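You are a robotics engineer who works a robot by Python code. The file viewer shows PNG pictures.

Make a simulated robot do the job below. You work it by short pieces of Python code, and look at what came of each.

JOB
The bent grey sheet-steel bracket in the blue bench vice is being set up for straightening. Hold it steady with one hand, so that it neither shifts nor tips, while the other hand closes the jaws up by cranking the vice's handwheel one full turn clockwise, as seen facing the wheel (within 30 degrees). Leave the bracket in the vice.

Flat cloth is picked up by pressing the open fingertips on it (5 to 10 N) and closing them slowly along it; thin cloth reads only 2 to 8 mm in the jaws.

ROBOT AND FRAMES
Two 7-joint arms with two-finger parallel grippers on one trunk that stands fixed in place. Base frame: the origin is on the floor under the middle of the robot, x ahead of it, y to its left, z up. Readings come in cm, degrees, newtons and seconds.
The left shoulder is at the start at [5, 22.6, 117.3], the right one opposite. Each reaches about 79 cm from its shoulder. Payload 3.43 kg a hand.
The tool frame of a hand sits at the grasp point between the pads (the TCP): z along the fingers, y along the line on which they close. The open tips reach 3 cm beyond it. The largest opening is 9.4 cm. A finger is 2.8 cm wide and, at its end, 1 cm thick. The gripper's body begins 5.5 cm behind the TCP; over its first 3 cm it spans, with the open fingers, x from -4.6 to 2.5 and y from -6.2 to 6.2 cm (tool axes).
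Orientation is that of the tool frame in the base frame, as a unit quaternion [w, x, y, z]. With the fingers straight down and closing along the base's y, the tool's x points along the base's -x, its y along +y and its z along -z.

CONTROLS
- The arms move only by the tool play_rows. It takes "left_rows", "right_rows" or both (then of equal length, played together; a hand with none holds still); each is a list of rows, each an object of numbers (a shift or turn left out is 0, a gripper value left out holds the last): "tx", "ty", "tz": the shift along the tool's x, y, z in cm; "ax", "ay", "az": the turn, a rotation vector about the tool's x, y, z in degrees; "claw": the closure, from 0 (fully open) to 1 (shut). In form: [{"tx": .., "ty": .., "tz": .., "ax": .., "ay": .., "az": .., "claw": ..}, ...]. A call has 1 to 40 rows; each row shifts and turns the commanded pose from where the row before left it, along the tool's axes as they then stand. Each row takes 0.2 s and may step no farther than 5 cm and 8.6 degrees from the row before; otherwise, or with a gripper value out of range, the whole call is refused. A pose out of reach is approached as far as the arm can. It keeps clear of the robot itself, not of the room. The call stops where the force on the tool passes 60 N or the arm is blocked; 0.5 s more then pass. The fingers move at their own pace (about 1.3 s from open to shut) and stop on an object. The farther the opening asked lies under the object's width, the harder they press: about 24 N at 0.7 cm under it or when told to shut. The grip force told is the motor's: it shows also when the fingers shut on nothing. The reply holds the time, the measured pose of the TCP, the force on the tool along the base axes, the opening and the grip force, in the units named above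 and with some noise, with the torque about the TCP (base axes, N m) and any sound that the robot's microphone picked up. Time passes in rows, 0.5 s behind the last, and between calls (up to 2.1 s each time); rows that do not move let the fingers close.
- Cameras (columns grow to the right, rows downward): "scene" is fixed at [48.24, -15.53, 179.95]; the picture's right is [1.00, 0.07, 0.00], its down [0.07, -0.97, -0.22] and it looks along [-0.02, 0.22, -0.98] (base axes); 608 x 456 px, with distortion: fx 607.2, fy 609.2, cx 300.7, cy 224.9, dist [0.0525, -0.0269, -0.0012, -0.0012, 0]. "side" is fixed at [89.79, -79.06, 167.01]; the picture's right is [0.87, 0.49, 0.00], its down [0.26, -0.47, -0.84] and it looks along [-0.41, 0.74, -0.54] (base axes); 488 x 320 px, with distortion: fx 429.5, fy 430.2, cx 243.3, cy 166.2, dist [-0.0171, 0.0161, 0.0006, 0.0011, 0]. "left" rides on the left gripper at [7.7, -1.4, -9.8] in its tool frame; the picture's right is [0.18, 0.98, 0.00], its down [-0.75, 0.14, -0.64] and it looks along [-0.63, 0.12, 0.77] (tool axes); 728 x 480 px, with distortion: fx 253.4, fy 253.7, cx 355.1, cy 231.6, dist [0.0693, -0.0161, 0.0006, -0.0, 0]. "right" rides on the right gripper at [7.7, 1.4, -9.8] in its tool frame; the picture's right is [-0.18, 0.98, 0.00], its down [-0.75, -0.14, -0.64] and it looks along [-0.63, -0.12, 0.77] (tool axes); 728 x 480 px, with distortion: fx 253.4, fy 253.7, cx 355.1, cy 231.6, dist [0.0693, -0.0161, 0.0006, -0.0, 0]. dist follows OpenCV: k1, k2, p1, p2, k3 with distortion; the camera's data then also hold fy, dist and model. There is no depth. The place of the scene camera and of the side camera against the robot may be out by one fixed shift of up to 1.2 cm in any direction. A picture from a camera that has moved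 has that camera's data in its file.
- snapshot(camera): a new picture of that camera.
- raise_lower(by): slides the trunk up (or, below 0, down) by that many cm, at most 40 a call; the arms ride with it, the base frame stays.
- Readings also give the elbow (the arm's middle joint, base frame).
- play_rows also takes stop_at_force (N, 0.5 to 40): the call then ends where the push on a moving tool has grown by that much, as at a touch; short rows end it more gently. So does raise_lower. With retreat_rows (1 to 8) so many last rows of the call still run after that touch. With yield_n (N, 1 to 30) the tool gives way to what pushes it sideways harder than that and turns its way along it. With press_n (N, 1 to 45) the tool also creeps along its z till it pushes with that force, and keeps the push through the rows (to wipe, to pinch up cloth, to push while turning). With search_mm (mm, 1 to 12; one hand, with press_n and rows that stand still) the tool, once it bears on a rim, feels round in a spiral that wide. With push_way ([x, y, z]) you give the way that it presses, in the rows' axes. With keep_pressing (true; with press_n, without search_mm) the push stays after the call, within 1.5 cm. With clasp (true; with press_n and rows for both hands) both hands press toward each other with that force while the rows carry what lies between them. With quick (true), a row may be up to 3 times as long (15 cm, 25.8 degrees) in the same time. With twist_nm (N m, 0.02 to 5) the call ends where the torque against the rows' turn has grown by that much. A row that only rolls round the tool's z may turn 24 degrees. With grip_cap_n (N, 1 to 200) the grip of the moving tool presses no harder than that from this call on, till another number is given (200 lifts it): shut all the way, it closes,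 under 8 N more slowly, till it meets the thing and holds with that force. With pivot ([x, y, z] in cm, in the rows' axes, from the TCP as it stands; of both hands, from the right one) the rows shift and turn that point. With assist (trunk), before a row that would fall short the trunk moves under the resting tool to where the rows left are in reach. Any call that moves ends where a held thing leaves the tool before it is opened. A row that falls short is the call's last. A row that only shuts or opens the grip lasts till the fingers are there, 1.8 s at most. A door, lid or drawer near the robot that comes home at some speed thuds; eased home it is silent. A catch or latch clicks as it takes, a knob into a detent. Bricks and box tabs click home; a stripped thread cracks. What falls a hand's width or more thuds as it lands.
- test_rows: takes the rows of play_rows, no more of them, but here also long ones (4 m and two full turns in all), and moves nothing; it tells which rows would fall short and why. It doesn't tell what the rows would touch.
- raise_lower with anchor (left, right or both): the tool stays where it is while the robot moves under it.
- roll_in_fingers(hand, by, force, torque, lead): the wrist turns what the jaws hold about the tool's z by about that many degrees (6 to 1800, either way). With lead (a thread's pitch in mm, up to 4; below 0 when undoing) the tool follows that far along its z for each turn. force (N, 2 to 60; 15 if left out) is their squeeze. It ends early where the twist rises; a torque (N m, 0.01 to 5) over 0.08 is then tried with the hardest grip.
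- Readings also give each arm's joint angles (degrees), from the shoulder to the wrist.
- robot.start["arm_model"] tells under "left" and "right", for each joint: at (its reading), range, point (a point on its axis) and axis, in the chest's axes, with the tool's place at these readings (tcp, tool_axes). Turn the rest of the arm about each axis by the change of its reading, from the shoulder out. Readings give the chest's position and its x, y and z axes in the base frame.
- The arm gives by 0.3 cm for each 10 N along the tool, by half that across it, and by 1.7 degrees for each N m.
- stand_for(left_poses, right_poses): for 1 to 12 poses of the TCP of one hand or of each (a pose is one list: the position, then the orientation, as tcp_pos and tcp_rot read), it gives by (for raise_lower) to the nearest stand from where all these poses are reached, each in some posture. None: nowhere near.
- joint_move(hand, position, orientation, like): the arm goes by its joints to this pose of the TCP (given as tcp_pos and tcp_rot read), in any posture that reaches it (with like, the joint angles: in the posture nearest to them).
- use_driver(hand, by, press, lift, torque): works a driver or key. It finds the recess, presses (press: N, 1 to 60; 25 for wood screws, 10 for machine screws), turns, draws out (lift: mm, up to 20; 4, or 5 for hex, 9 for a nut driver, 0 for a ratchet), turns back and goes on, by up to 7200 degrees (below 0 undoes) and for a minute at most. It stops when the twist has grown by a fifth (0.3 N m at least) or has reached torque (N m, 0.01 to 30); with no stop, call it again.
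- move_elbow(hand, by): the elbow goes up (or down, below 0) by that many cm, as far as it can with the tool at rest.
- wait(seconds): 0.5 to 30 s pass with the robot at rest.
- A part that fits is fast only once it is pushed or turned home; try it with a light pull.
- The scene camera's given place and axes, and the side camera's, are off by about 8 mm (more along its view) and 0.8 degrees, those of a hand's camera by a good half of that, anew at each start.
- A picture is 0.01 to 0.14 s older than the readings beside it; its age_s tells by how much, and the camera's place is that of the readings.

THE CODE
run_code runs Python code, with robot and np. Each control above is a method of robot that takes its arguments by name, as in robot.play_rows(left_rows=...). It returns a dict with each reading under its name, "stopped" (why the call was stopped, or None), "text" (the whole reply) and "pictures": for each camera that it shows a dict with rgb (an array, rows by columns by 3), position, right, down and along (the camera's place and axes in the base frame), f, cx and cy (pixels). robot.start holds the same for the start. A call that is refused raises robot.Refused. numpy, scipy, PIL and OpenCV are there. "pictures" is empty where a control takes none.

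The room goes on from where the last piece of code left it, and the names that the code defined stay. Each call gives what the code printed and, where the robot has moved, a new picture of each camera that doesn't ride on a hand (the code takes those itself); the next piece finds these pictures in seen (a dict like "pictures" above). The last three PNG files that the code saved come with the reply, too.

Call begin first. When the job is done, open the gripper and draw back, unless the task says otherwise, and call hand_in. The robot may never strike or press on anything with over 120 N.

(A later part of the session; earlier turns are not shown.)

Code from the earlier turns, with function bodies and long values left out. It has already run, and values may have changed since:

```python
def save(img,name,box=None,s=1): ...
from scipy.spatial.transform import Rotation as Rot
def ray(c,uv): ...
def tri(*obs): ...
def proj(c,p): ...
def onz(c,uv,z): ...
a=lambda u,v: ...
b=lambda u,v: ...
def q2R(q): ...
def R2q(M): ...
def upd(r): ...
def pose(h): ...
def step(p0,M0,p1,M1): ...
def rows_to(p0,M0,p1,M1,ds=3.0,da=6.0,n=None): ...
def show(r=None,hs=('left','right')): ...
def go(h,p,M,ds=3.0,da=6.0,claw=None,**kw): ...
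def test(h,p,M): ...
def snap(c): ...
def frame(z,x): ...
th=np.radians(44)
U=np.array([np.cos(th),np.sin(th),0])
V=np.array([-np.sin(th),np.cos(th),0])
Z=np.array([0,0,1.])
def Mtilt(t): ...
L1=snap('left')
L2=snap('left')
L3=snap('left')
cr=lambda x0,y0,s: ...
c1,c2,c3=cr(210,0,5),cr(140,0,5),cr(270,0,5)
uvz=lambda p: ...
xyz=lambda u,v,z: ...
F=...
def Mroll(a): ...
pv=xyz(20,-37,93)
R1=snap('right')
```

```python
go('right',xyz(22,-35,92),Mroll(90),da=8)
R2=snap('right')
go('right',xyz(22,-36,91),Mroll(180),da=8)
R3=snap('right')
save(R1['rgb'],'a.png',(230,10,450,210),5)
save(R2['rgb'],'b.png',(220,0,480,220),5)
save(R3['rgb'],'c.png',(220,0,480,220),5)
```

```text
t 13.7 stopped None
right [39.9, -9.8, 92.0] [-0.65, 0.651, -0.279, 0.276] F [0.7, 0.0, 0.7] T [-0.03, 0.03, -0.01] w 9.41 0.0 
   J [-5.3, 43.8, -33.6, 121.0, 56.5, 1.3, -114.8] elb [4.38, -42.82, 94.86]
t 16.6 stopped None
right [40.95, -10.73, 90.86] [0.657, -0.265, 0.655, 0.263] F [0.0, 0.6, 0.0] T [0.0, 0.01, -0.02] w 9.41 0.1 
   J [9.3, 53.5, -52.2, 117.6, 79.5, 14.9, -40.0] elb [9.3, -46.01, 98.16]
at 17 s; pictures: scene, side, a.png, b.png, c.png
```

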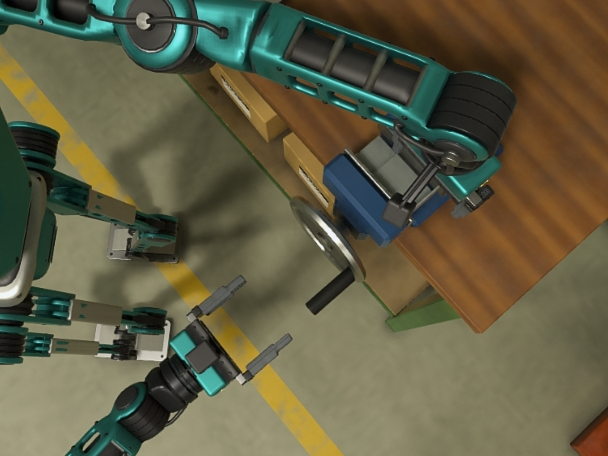

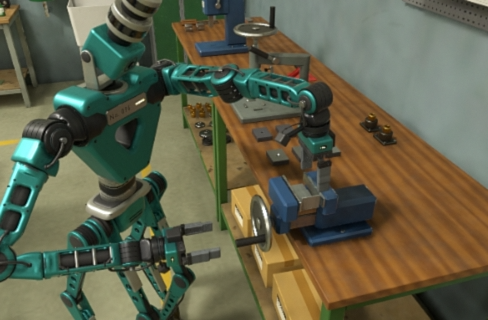

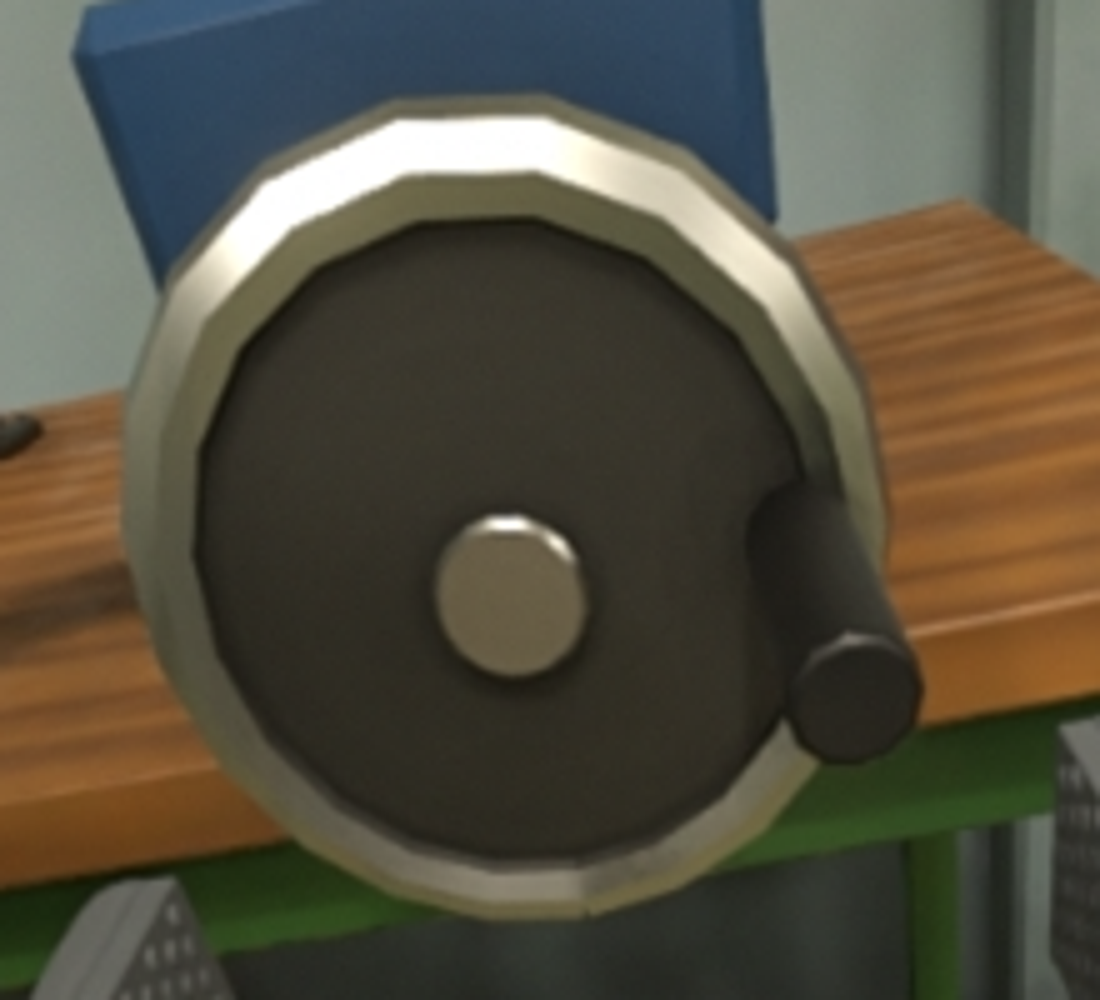

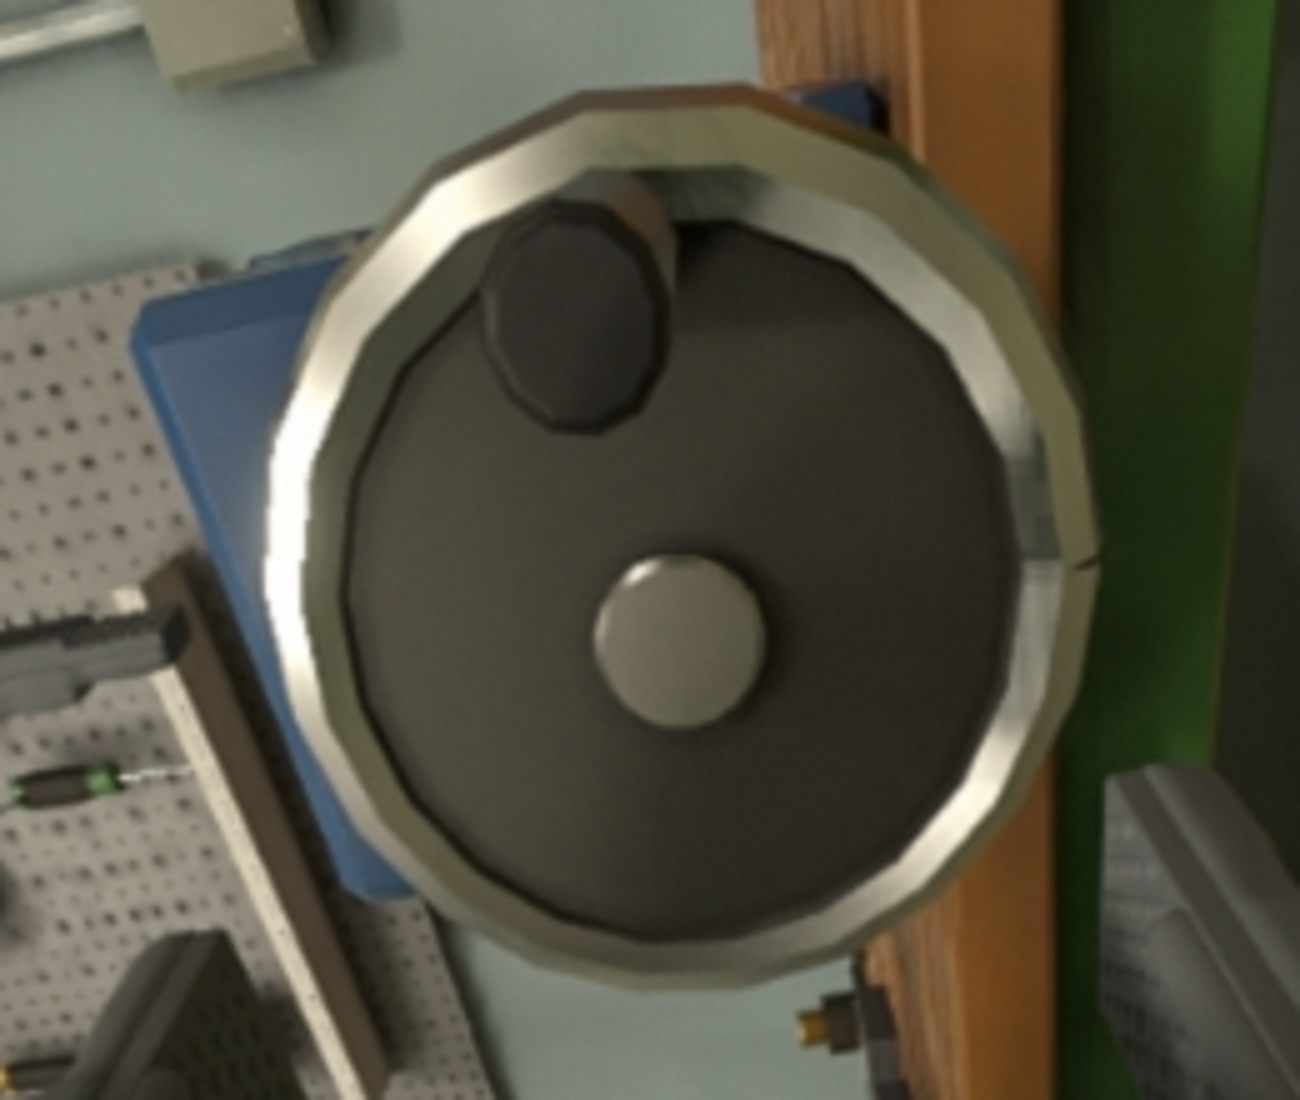

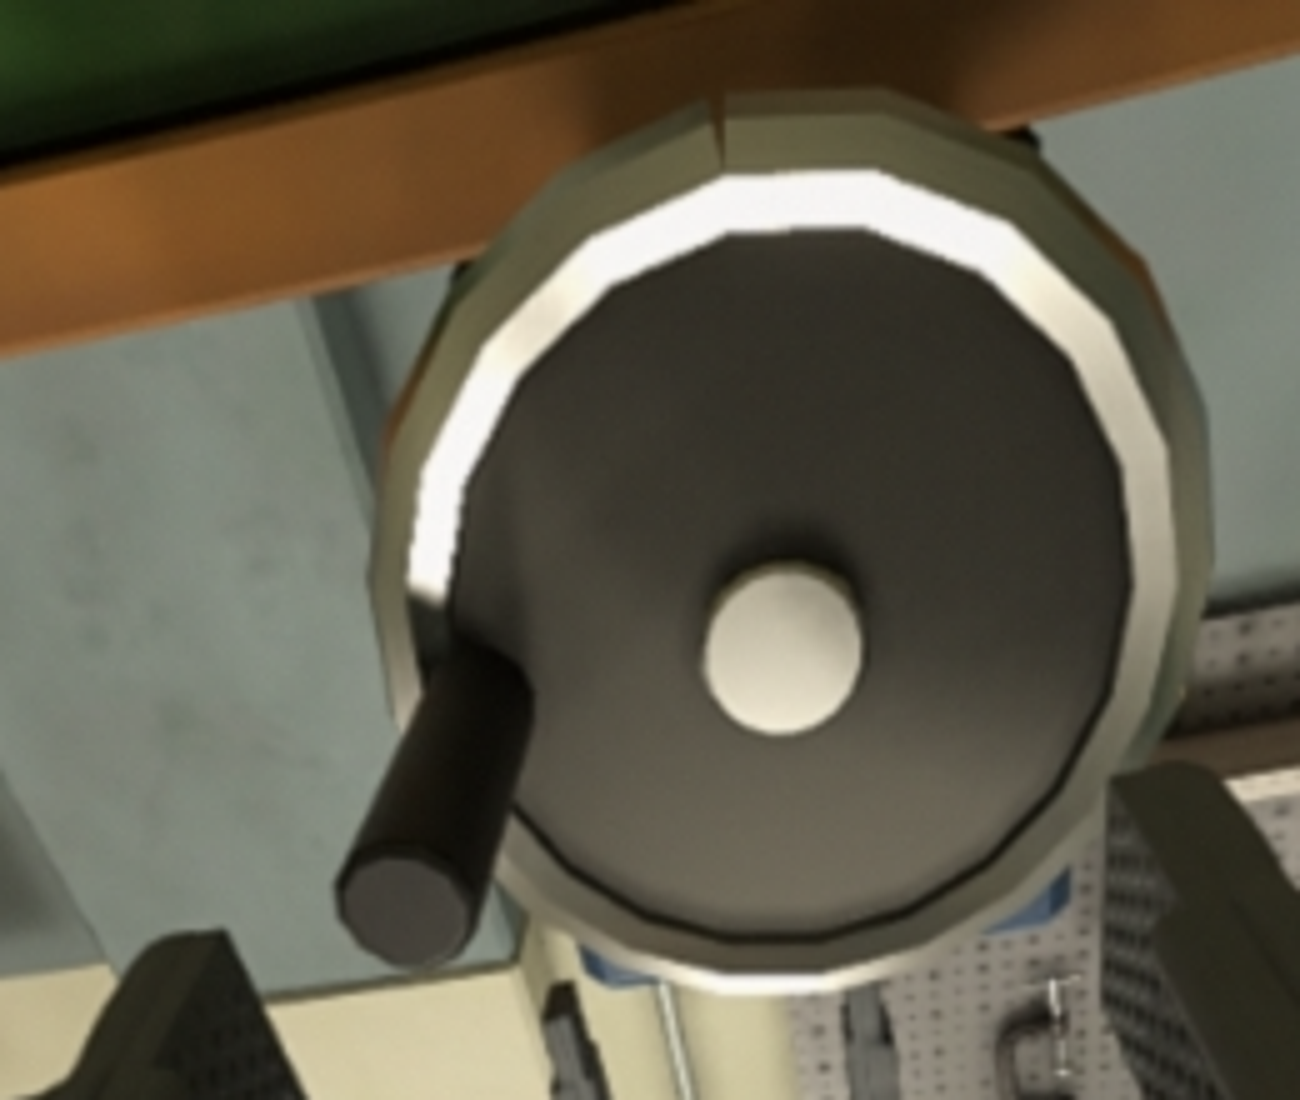

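```python
d1,d2,d3=cr(230,10,5),cr(220,0,5),cr(220,0,5)
F={'hub':((511,600),(680,643),(783,654)),'tip':((857,703),(572,322),(405,912)),'seam':((588,912),(1098,560),(717,97)),'seam in':((578,858),(1018,560),(724,235))}
for n,(p,q,r) in F.items():
    pt,e=tri((R1,d1(*p)),(R2,d2(*q)),(R3,d3(*r)));print(n,pt,uvz(pt),e)
from scipy.optimize import least_squares
inner=[(R1,d1,[(540,218),(660,258),(752,345),(802,470),(578,858),(490,860),(395,836),(300,768),(225,668),(195,555),(200,460),(240,350),(315,270),(420,222)]),
(R2,d2,[(728,222),(852,266),(945,350),(1003,455),(1018,560),(1005,690),(965,785),(895,865),(815,918),(730,940),(640,938),(545,912),(470,858),(405,790),(358,700),(343,600),(355,495),(397,385)]),
(R3,d3,[(724,235),(862,228),(980,272),(1070,360),(1122,470),(1133,585),(1112,695),(1065,790),(995,865),(910,917),(815,941),(725,940),(635,915),(560,868),(450,590),(465,495),(520,382),(612,290)])]
def res(x):
    c=x[:3];n=np.array([np.cos(x[3])*np.cos(x[4]),np.sin(x[3])*np.cos(x[4]),np.sin(x[4])]);o_=[]
    for cam,f,pts in inner:
        for p in pts:
            o,d=ray(cam,f(*p));q=o+d*((c-o)@n)/(d@n);o_.append(np.linalg.norm(q-c)-x[5])
    return o_
s=least_squares(res,[50,1.6,92,th,0,6]);print(s.x[:3],uvz(s.x[:3]),np.degrees(s.x[3:5]),s.x[5],np.std(s.fun))
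```

```text
hub [51.14  1.78 92.03] [ 38.02 -34.25  92.03] [0.07, 0.13, 0.08]
tip [49.61 -8.49 92.07] [ 29.78 -40.57  92.07] [0.11, 0.1, 0.02]
seam [51.45  2.21 83.87] [ 38.55 -34.15  83.87] [0.03, 0.04, 0.02]
seam in [51.57  2.08 85.45] [ 38.54 -34.33  85.45] [0.11, 0.15, 0.09]
[51.23  1.92 92.01] [ 38.19 -34.2   92.01] [45.57  1.87] 6.583454431180011 0.09294974663656015
at 17 s; pictures: none, as the robot has not moved
```

```python
th=np.radians(44.7);U=np.array([np.cos(th),np.sin(th),0]);V=np.array([-np.sin(th),np.cos(th),0])
HUB=uvz(np.array([51.14,1.78,92.03]));TIP=uvz(np.array([49.61,-8.49,92.07]));print(HUB,TIP)
for p in ([64.83,7.3,101.7],[61.38,3.84,101.13],[64.62,7.4,98.56],[66.22,7.17,101.24],[61.74,2.79,100.98],[57.16,15.07,97.79]): print(uvz(np.array(p)))
for t in (18,20,22,25):
    M=Mtilt(t);print(t,end=' ');test('left',xyz(49.4,-40.45,99.6)-3*M[:,2],M)
M=Mtilt(22)
go('left',xyz(49.4,-40.45,105)-3*M[:,2],M,claw=1.0)
upd(robot.play_rows(left_rows=[dict(claw=1.0)]))
L4=snap('left');save(L4['rgb'],'a.png',(200,40,500,300),4)
```

```text
[ 37.6  -34.71  92.03] [ 29.29 -40.93  92.07]
[ 51.22 -40.41 101.7 ]
[ 46.33 -40.44 101.13]
[ 51.14 -40.19  98.56]
[ 52.11 -41.48 101.24]
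[ 45.85 -41.44 100.98]
[ 51.23 -29.49  97.79]
18 every row is in reach
20 every row is in reach
22 every row is in reach
25 every row is in reach
t 17.7 stopped None
left [62.98, 5.18, 107.71] [0.177, -0.372, 0.908, 0.071] F [0.6, 0.9, -0.2] T [0.04, -0.03, -0.03] w 2.22 0.0 
   J [108.8, -7.4, -120.9, 36.6, -74.2, 84.0, -95.9] elb [33.68, 17.0, 125.71]
at 18 s; pictures: scene, side, a.png
```

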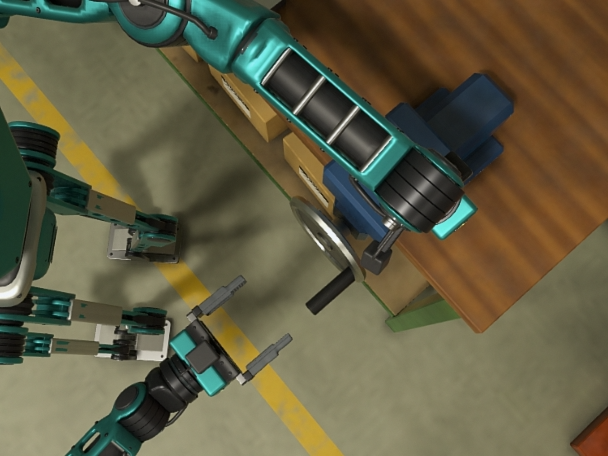

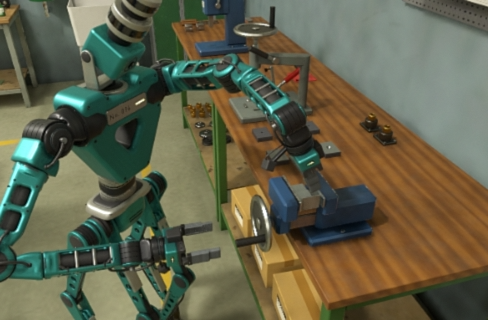

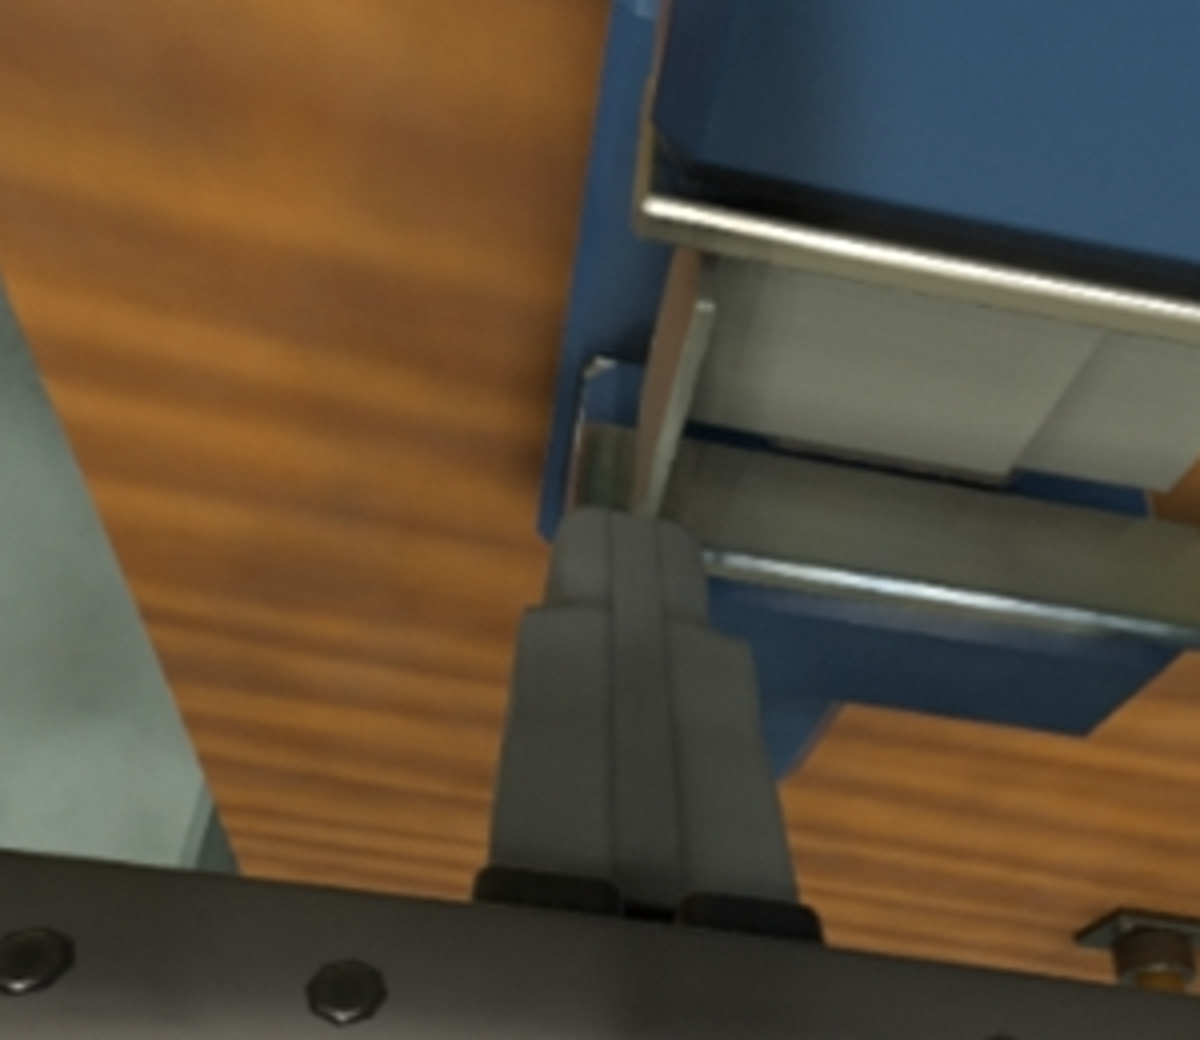

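```python
show(hs=('left',))
p,M=pose('left');c4=cr(200,40,4);inv4=lambda uv:(np.array(uv)-[200,40]+.5)*4-.5
print('cam in tool',M.T@(L4['position']-p))
for t in ([1.4,0,3],[1.1,0,3],[1.4,-1,3],[1.4,1,3],[1.4,0,0],[1.4,0,-4]): print(t,inv4(proj(L4,p+M@np.array(t))[0]))
def ontool(c,uv,p,M,ax,val):
    o,d=ray(c,uv);o=M.T@(o-p);d=M.T@d;return o+d*(val-o[ax])/d[ax]
for uv in ((634,515),(640,620),(651,905),(556,540),(704,555)): print(uv,ontool(L4,c4(*uv),p,M,0,1.4))
pt,e=tri((L1,c1(218,222)),(L3,c3(371,485)),(L4,c4(705,303)));print(uvz(pt),e)
pt,e=tri((L1,c1(873,648)),(L2,c2(962,622)),(L3,c3(937,822)),(L4,c4(1170,490)));print(uvz(pt),e)
pt,e=tri((L1,c1(695,620)),(L2,c2(737,584)),(L3,c3(750,803)),(L4,c4(1005,476)));print(uvz(pt),e)
for uv in ((705,303),(650,505)): print(uvz(onz(L4,c4(*uv),101.4)))
print(uvz(p),uvz(p+3*M[:,2]),'y axis',uvz(M[:,1]))
# open fingers in L1
p1=np.array([59.23,12.99,113.99]);M1=q2R([0.0,-0.375,0.927,0.001])
for uv in ((270.5,154),(439,183.5),(423,219)): print(ontool(L1,uv,p1,M1,2,3.0))
```

```text
t 18.0 stopped None
left [62.95, 5.19, 107.74] [0.175, -0.373, 0.908, 0.071] F [-0.5, -0.7, 0.6] T [0.0, 0.0, -0.03] w 0.0 18.6 
   J [108.8, -7.4, -120.8, 36.6, -74.1, 84.2, -96.0] elb [33.68, 17.0, 125.71]
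cam in tool [ 7.72 -1.5  -9.79]
[1.4, 0, 3] [645.02 531.77]
[1.1, 0, 3] [640.74 551.3 ]
[1.4, -1, 3] [573.02 519.28]
[1.4, 1, 3] [715.8  543.89]
[1.4, 0, 0] [649.39 653.59]
[1.4, 0, -4] [659.01 916.15]
(634, 515) [ 1.4  -0.15  3.45]
(640, 620) [ 1.4 -0.1  0.7]
(651, 905) [ 1.4  -0.07 -3.88]
(556, 540) [ 1.4  -1.2   2.33]
(704, 555) [1.4  0.81 2.62]
[ 46.18 -40.31 102.09] [0.14, 0.21, 0.13]
[ 51.12 -29.59  98.24] [0.11, 0.07, 0.21, 0.2]
[ 51.1  -33.1   98.63] [0.11, 0.09, 0.2, 0.22]
[ 46.86 -40.19 101.4 ]
[ 50.9  -40.17 101.4 ]
[ 48.4  -40.59 107.74] [ 49.51 -40.6  104.95] y axis [ 0.  1. -0.]
[ 1.68 -4.72  3.  ]
[1.66 4.53 3.  ]
[-0.88  4.54  3.  ]
at 18 s; pictures: none, as the robot has not moved
```

```python
def nomframe(c,side=-1):
    # tool frame from nominal mount
    Rc=np.stack([c['right'],c['down'],c['along']],1)
    Rm=np.stack([robot.start['pictures']['left'][k] for k in('right','down','along')],1)
    M0=q2R(robot.start['left_tcp_rot']);Rt=M0.T@Rm
    M=Rc@Rt.T;return np.array(c['position'])-M@np.array([7.7,-1.4,-9.8]),M
def corr(c,x):
    p,M=nomframe(c);dR=M@Rot.from_rotvec(np.radians(x[3:6])).as_matrix()@M.T
    d=dict(c);d['position']=c['position']+M@x[:3]
    for k in('right','down','along'): d[k]=dR@c[k]
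    return d
FF={'flange top fix':((246,608),(90,548),(326,842),None),
'flange top mov':((218,222),None,(371,485),(705,303)),
'inner corner fix':((305,548),(236,487),(352,745),(688,422)),
'kink fix':((695,620),(737,584),(750,803),(1005,476)),
'end fix':((873,648),(962,622),(937,822),(1170,490)),
'fixjaw near top':((192,640),(45,597),(255,865),None),
'fixjaw far top':((928,768),(1002,757),(1020,978),None),
'movjaw near':((140,160),None,(298,420),(640,235)),
'movjaw far':((1045,360),(1075,245),(1268,595),None),
'fixjaw near bot':(None,None,(272,755),(582,424)),
}
cams=[L1,L2,L3,L4];cf=[c1,c2,c3,c4]
def res(x,pr=False):
    cs=[corr(c,x) for c in cams];o_=list(x[:3]/0.3)+list(x[3:6]/0.3)
    for n,ps in FF.items():
        ob=[(c,f(*q)) for c,f,q in zip(cs,cf,ps) if q];pt,e=tri(*ob)
        for c,uv in ob: o_+=list((proj(c,pt)[0]-uv)/1.0)
        if pr: print(n,uvz(pt),e)
    p,M=nomframe(L4)
    for uv in ((634,515),(640,620),(651,905)): o_.append(ontool(cs[3],c4(*uv),p,M,0,1.35)[1]/0.03)
    p,M=nomframe(L1)
    A,B,C=[ontool(cs[0],uv,p,M,2,3.0) for uv in((270.5,154),(439,183.5),(423,219))]
    o_+=[(A[1]+B[1])/0.1,(B[0]+C[0])/0.15,(B[1]-A[1]-9.41)/0.2,(A[0]-B[0])/0.1]
    if pr: print(A,B,C)
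    return np.array(o_)
s=least_squares(res,np.zeros(6));XL=s.x;print(XL,np.std(s.fun));res(XL,True)
for uv in ((705,303),(650,505)): print(uvz(onz(corr(L4,XL),c4(*uv),101.8)))
print([uvz(x) for x in (nomframe(L4)[0],nomframe(L4)[1][:,1]*100)])
```

```text
[ 0.09 -0.02 -0.77 -0.2   0.65  0.34] 1.2452289810687418
flange top fix [ 50.85 -40.42 102.34] [0.12, 0.07, 0.08]
flange top mov [ 45.85 -40.3  102.54] [0.09, 0.15, 0.09]
inner corner fix [ 50.5  -39.91  99.78] [0.13, 0.04, 0.3, 0.36]
kink fix [ 50.77 -33.06  99.14] [0.1, 0.05, 0.15, 0.12]
end fix [ 50.81 -29.52  98.77] [0.1, 0.03, 0.15, 0.1]
fixjaw near top [ 51.74 -41.49 101.87] [0.09, 0.08, 0.08]
fixjaw far top [ 51.75 -28.55 101.81] [0.15, 0.11, 0.04]
movjaw near [ 45.4  -41.3  102.18] [0.06, 0.11, 0.06]
movjaw far [ 45.49 -28.48 101.85] [0.09, 0.06, 0.05]
fixjaw near bot [ 50.82 -41.49  99.83] [0.01, 0.01]
[ 1.45 -4.93  3.  ] [1.36 4.87 3.  ] [-1.3   4.85  3.  ]
[ 46.49 -40.15 101.8 ]
[ 50.54 -40.16 101.8 ]
[array([ 48.38, -40.67, 107.73]), array([  0.01, 100.  ,  -0.07])]
at 18 s; pictures: none, as the robot has not moved
```

```python
FF['inner corner fix']=((305,548),(236,487),(352,745),None);FF.pop('fixjaw near bot')
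s=least_squares(res,np.zeros(6),loss='soft_l1');XL=s.x;print(XL,np.std(s.fun));res(XL,True)
upd(robot.play_rows(left_rows=[dict(claw=0.72)]))
M=Mtilt(20)
go('left',xyz(48.9,-40.35,103.6)-3*M[:,2],M,ds=1)
L5=snap('left');save(L5['rgb'],'a.png',(260,60,500,260),5)
```

```text
[ 0.04 -0.01 -1.14 -0.09  1.38  0.43] 1.1331787444458032
flange top fix [ 50.63 -40.45 102.62] [0.1, 0.07, 0.08]
flange top mov [ 45.63 -40.33 102.81] [0.07, 0.13, 0.07]
inner corner fix [ 50.48 -40.22  99.49] [0.05, 0.03, 0.02]
kink fix [ 50.54 -33.1   99.33] [0.1, 0.02, 0.13, 0.09]
end fix [ 50.59 -29.55  98.93] [0.09, 0.02, 0.13, 0.08]
fixjaw near top [ 51.51 -41.52 102.14] [0.08, 0.09, 0.09]
fixjaw far top [ 51.56 -28.58 102.01] [0.13, 0.1, 0.04]
movjaw near [ 45.17 -41.33 102.46] [0.05, 0.08, 0.05]
movjaw far [ 45.29 -28.51 102.13] [0.08, 0.06, 0.04]
[ 1.44 -5.03  3.  ] [1.35 4.97 3.  ] [-1.34  4.93  3.  ]
t 19.7 stopped None
left [62.38, 4.97, 106.37] [0.165, -0.374, 0.91, 0.067] F [-1.4, 0.6, -0.7] T [-0.03, 0.0, -0.01] w 2.59 0.1 
   J [108.3, -6.1, -120.6, 39.7, -73.9, 83.1, -94.2] elb [33.68, 17.64, 125.68]
at 20 s; pictures: scene, side, a.png
```

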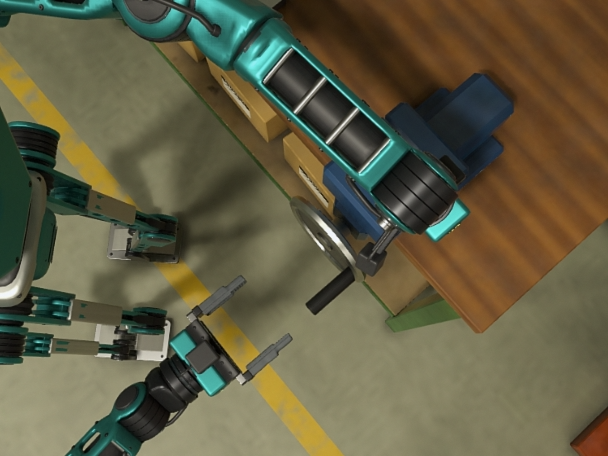

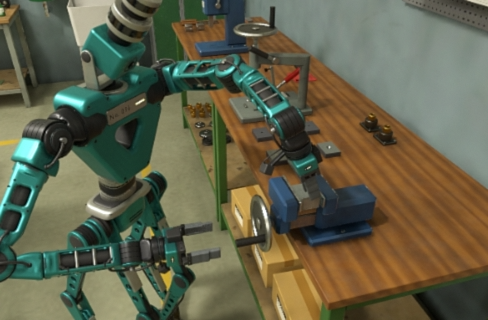

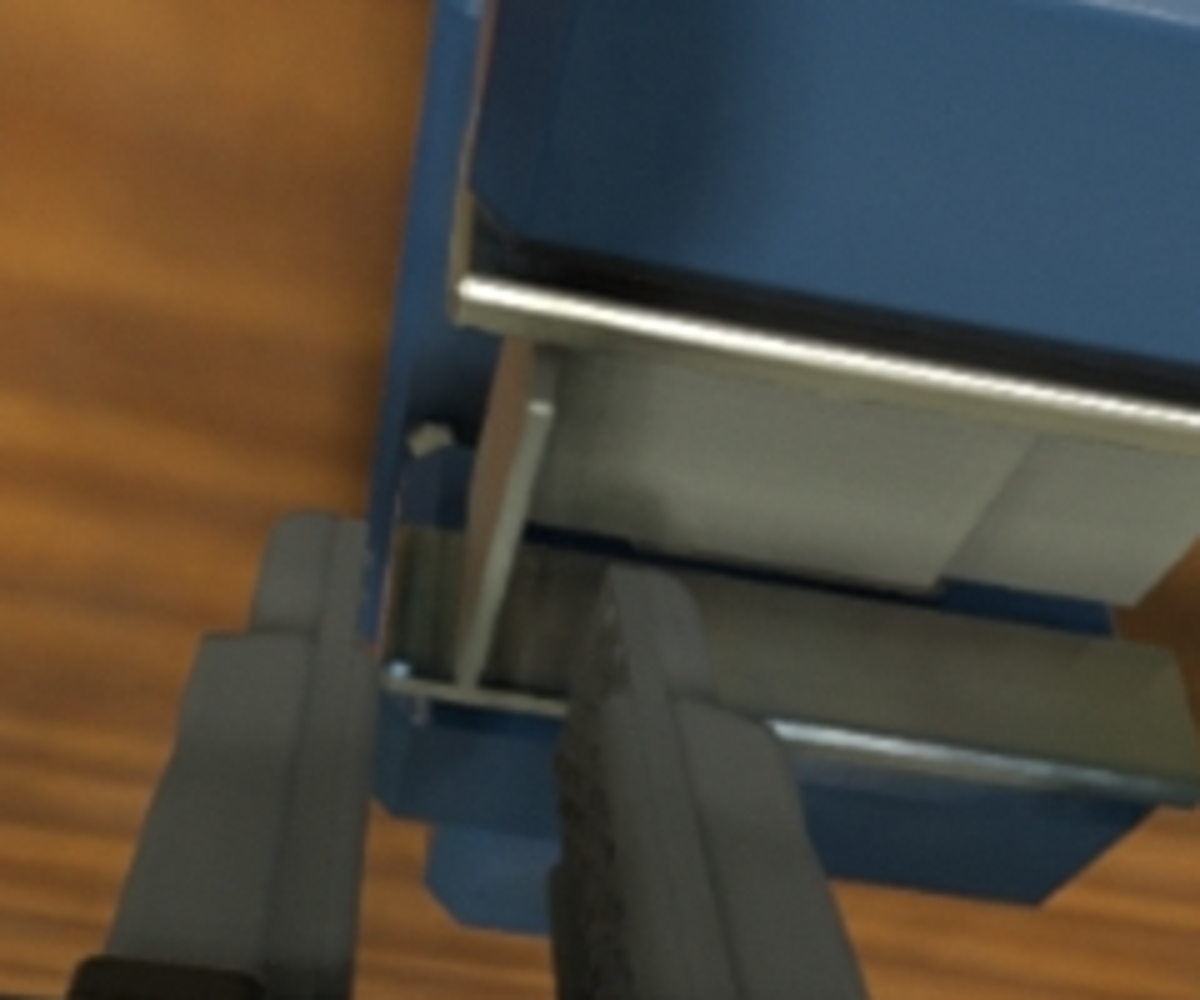

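```python
D5=snap('side');save(D5['rgb'],'a.png',(265,150,355,230),12)
c5=cr(260,60,5)
for X in (np.zeros(6),XL):
    cs=[corr(c,X) for c in (L1,L2,L3,L4,L5)]
    pt,e=tri((cs[0],c1(218,222)),(cs[2],c3(371,485)),(cs[3],c4(705,303)),(cs[4],c5(540,405)));print(uvz(pt),e)
    pt,e=tri((cs[0],c1(246,608)),(cs[1],c2(90,548)),(cs[2],c3(326,842)),(cs[4],c5(466,683)));print(uvz(pt),e)
# right camera looking along +V at the vice: camera above, tool z pitched
for zt,xt,pp in ((V+0.5*U,Z,xyz(42,-56,98)),(V+1.0*U,Z,xyz(38,-52,99))):
    test('right',pp,frame(zt,xt))
```

```text
[ 46.17 -40.31 102.21] [0.17, 0.22, 0.08, 0.08]
[ 51.11 -40.32 101.99] [0.12, 0.03, 0.18, 0.11]
[ 45.61 -40.33 102.92] [0.09, 0.14, 0.02, 0.06]
[ 50.59 -40.4  102.72] [0.09, 0.06, 0.11, 0.06]
right hand would fall short: row 18, 19, 20, 21, 22, 23, 24, 25, 26, 27, 28, 29, 30 (row 18: joint 4 at its end (1 is at the shoulder); short by 0.9 cm and 5.0 degrees; no clear posture reaches the last pose from here; with assist the robot looks for a place from which the rows are in reach)
right hand would fall short: row 27, 28, 29, 30 (row 27: the arm is stretched; short by 0.5 cm and 3.0 degrees; the last pose is in reach with the trunk moved by -10.0 cm; with assist the robot looks for a place from which the rows are in reach)
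at 20 s; pictures: scene, side, a.png
```

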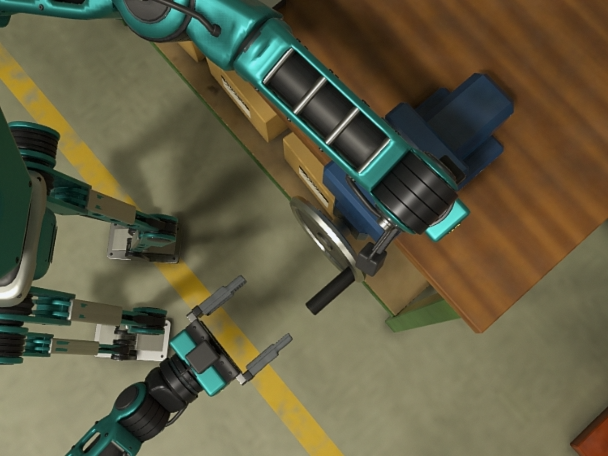

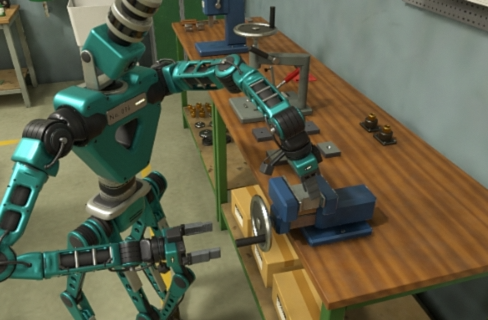

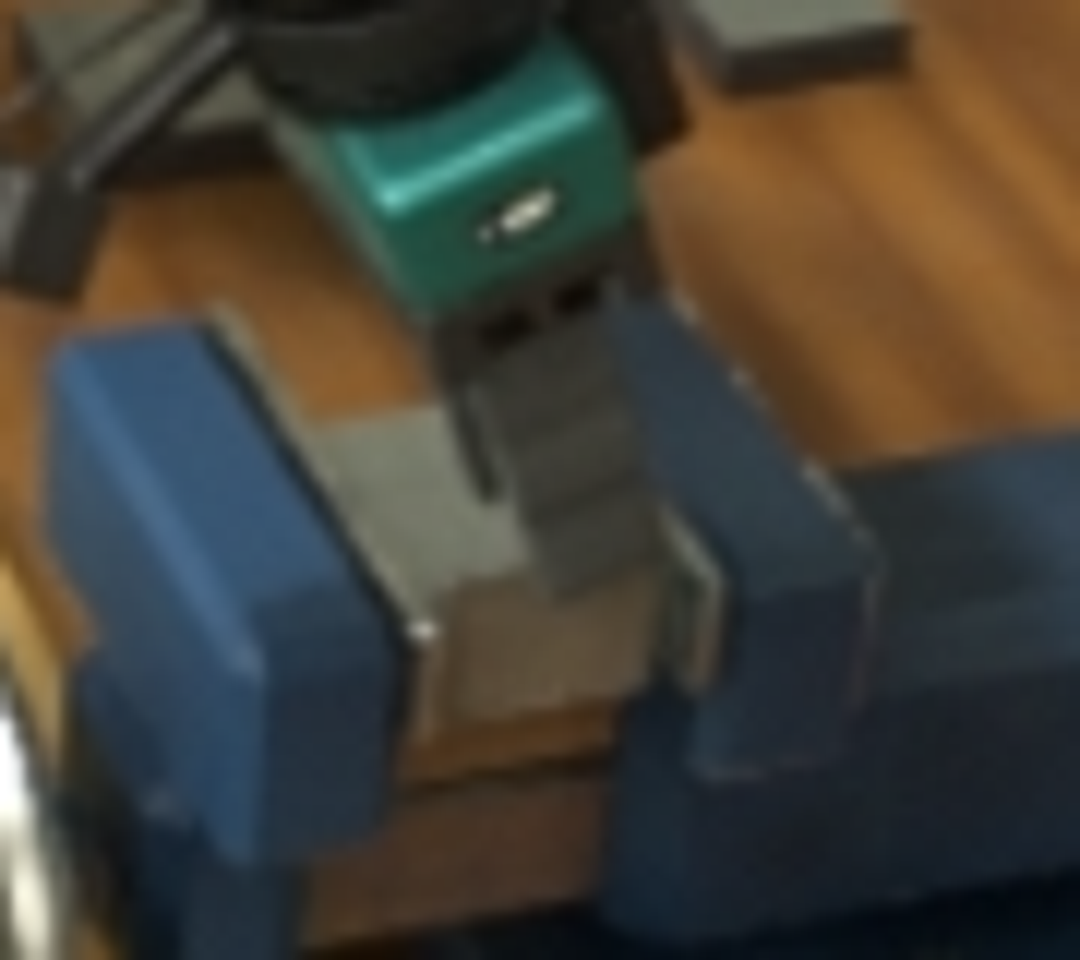

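```python
p,M=pose('left');e5=cr(265,150,12);inv=lambda uv:(np.array(uv)-[265,150]+.5)*12-.5
print(uvz(p))
for t in ([1.4,-1.9,3],[-1.4,-1.9,3],[1.4,1.5,3],[1.4,-2.3,0.5],[2.5,-6.2,-8.5],[-2.5,-6.2,-8.5]): print(t,inv(proj(D5,p+M@np.array(t))[0]))
for q in ((46.17,-40.45,102.1),(51.1,-40.45,102.1),(46.17,-40.45,98.5),(45.6,-40.45,102.8),(50.6,-40.45,102.8),(45.6,-40.45,99.2)): print(q,inv(proj(D5,xyz(*q))[0]))
```

```text
[ 47.84 -40.35 106.37]
[1.4, -1.9, 3] [576.95 603.86]
[-1.4, -1.9, 3] [699.15 544.76]
[1.4, 1.5, 3] [512.39 510.19]
[1.4, -2.3, 0.5] [554.69 529.35]
[2.5, -6.2, -8.5] [465.39 333.57]
[-2.5, -6.2, -8.5] [706.88 217.24]
(46.17, -40.45, 102.1) [476.02 602.03]
(51.1, -40.45, 102.1) [693.49 563.91]
(46.17, -40.45, 98.5) [463.11 737.98]
(45.6, -40.45, 102.8) [453.06 579.46]
(50.6, -40.45, 102.8) [674.86 540.87]
(45.6, -40.45, 99.2) [440.49 716.45]
at 20 s; pictures: none, as the robot has not moved
```

```python
M=Mtilt(20)
go('left',xyz(49.15,-40.3,100.2)-3*M[:,2],M,ds=0.5,stop_at_force=4)
L6=snap('left');save(L6['rgb'],'a.png',(290,90,470,250),6)
D6=snap('side');save(D6['rgb'],'b.png',(265,150,355,230),10)
p,M=pose('left');print(uvz(p),uvz(p+3*M[:,2]),uvz(M[:,1]*100))
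```

```text
t 21.5 stopped None
left [62.57, 5.17, 103.15] [0.16, -0.375, 0.911, 0.064] F [-0.2, -0.7, -0.6] T [0.01, -0.01, -0.01] w 2.59 0.1 
   J [105.3, -5.4, -121.3, 40.9, -75.1, 80.1, -92.8] elb [34.18, 18.05, 124.16]
[ 48.11 -40.34 103.15] [ 49.13 -40.35 100.33] [ -0.02 100.    -0.34]
at 22 s; pictures: scene, side, a.png, b.png
```

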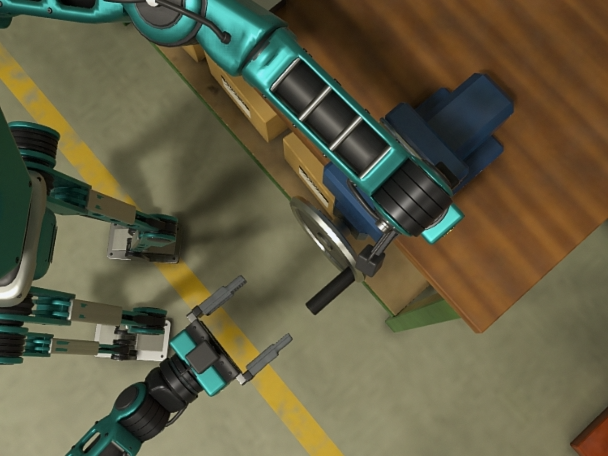

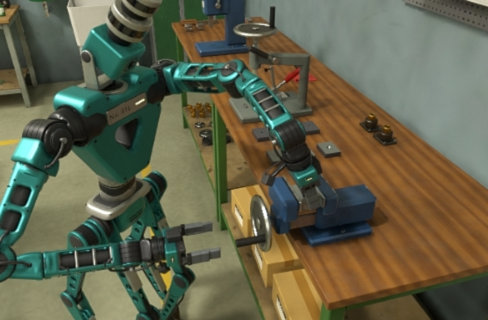

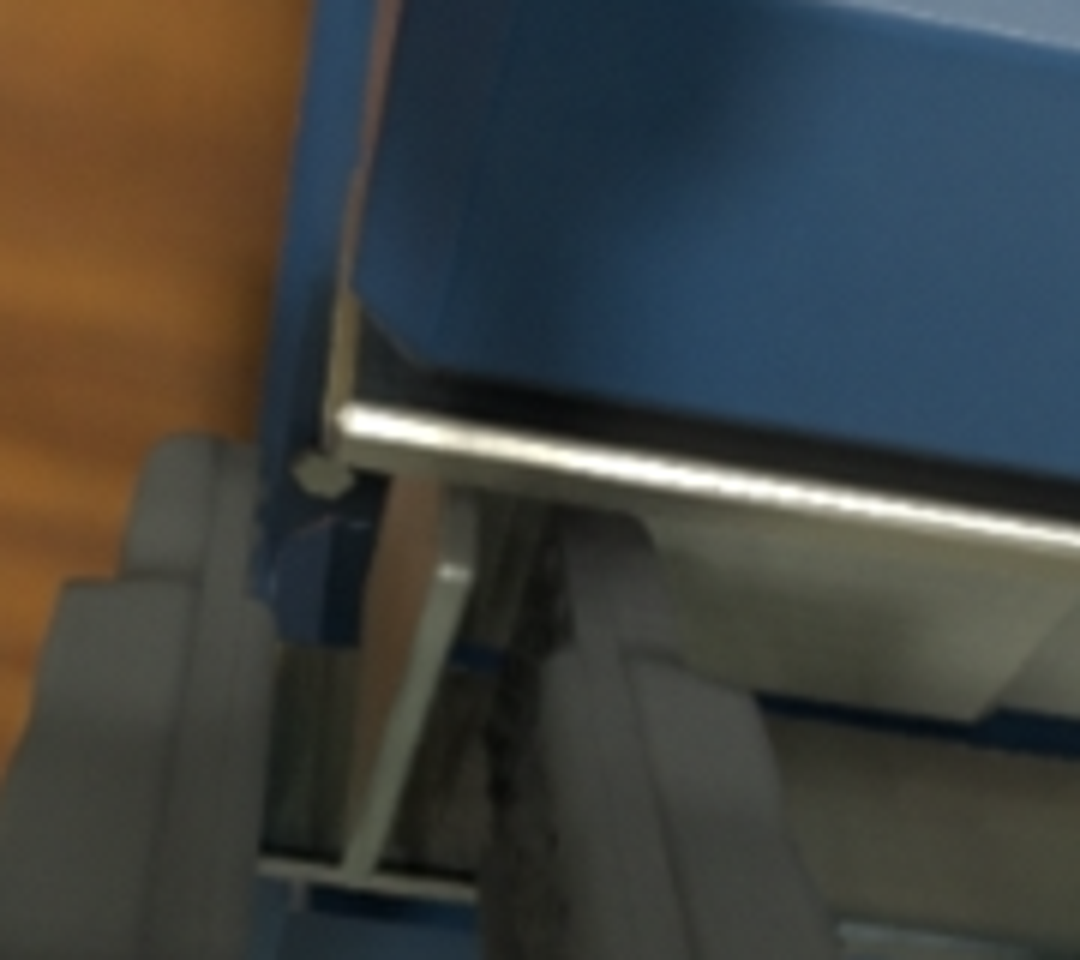

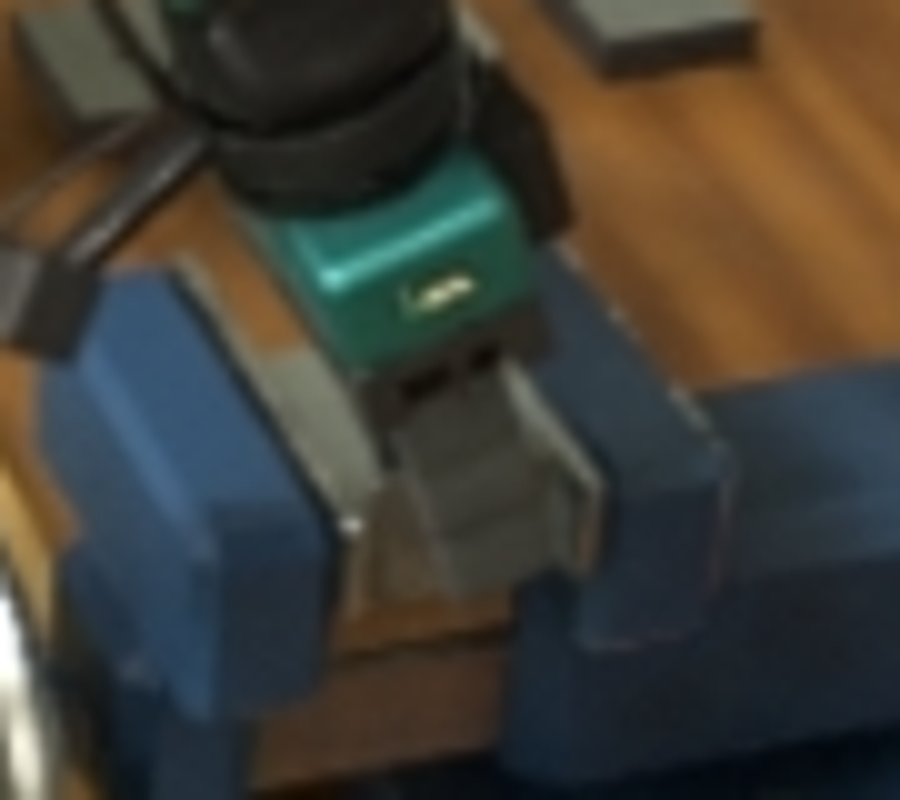

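```python
c6=cr(290,90,6)
def flange_y(c,f,pts,z=102.1):
    p,M=nomframe(c)
    for uv in pts:
        q=onz(c,f(*uv),z);print(uvz(q),M.T@(q-p))
flange_y(L6,c6,[(455,572),(358,875)])
p,M=nomframe(L6)
for uv in ((252,450),(562,512),(272,640),(545,670)): print(ontool(L6,c6(*uv),p,M,0,1.5))
upd(robot.play_rows(left_rows=[dict(claw=0.87)]));show(hs=('left',))
L7=snap('left');save(L7['rgb'],'a.png',(320,140,420,260),9)
```

```text
[ 45.8  -40.35 102.1 ] [ 2.34  0.04 -0.04]
[ 50.38 -40.36 102.1 ] [-1.97  0.03  1.51]
[ 1.5  -1.56  3.08]
[1.5  1.31 2.92]
[ 1.5  -1.19  0.01]
[1.5  0.94 0.2 ]
t 22.3 stopped None
left [62.57, 5.18, 103.16] [0.16, -0.375, 0.911, 0.064] F [-0.3, -0.1, 0.0] T [-0.02, 0.02, 0.02] w 1.2 0.1 
   J [105.3, -5.3, -121.3, 40.9, -75.1, 80.1, -92.8] elb [34.18, 18.05, 124.16]
at 22 s; pictures: scene, side, a.png
```

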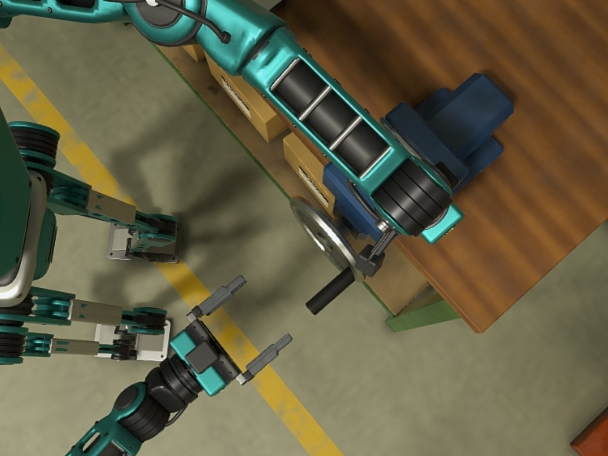

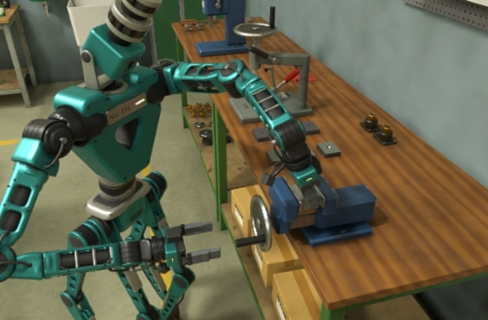

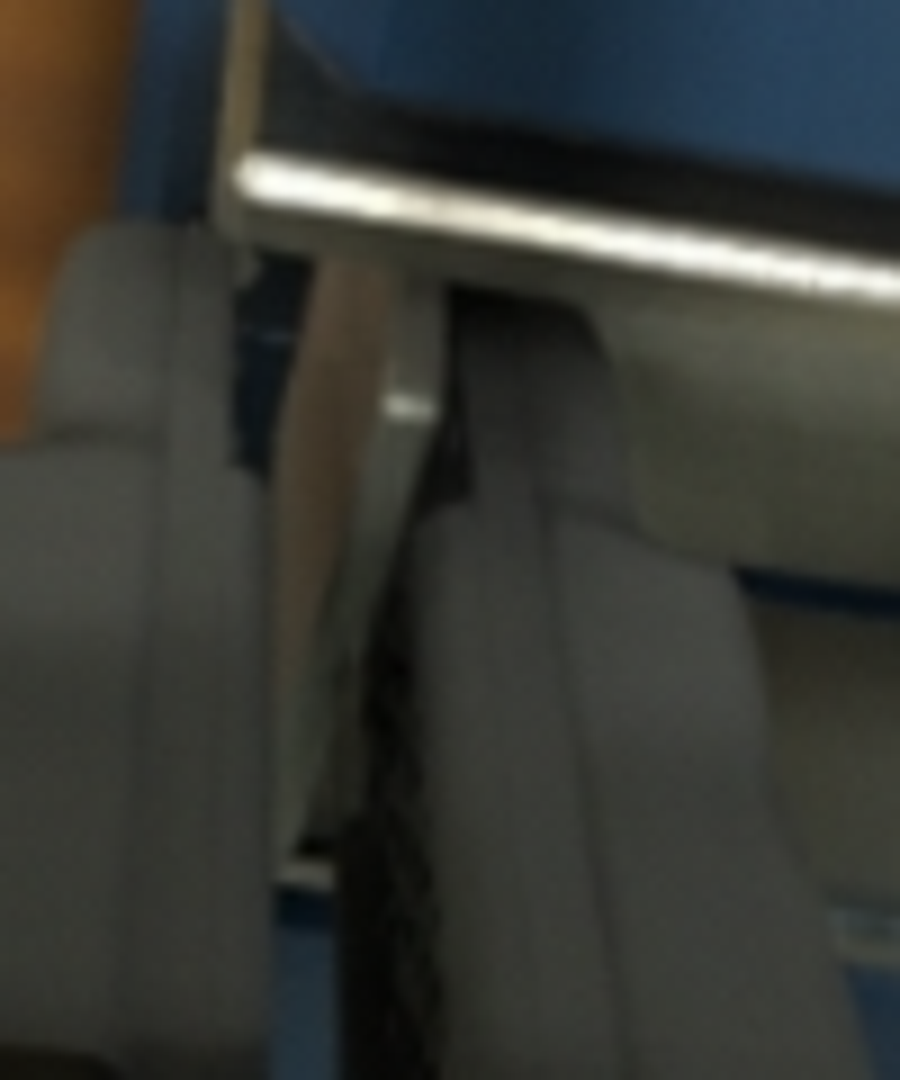

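```python
upd(robot.play_rows(left_rows=[dict(ty=0.15),dict(),dict()]));show(hs=('left',))
L8=snap('left');c8=cr(320,140,9);save(L8['rgb'],'a.png',(320,140,420,260),9)
p,M=pose('left');print(uvz(p))
```

```text
t 23.0 stopped None
left [62.54, 5.4, 103.15] [0.16, -0.375, 0.911, 0.064] F [-0.1, -0.1, 0.4] T [0.02, -0.01, 0.0] w 1.2 0.0 
   J [105.5, -4.9, -121.3, 41.9, -75.1, 79.9, -92.3] elb [34.18, 18.38, 124.05]
[ 48.25 -40.15 103.15]
at 23 s; pictures: scene, side, a.png
```

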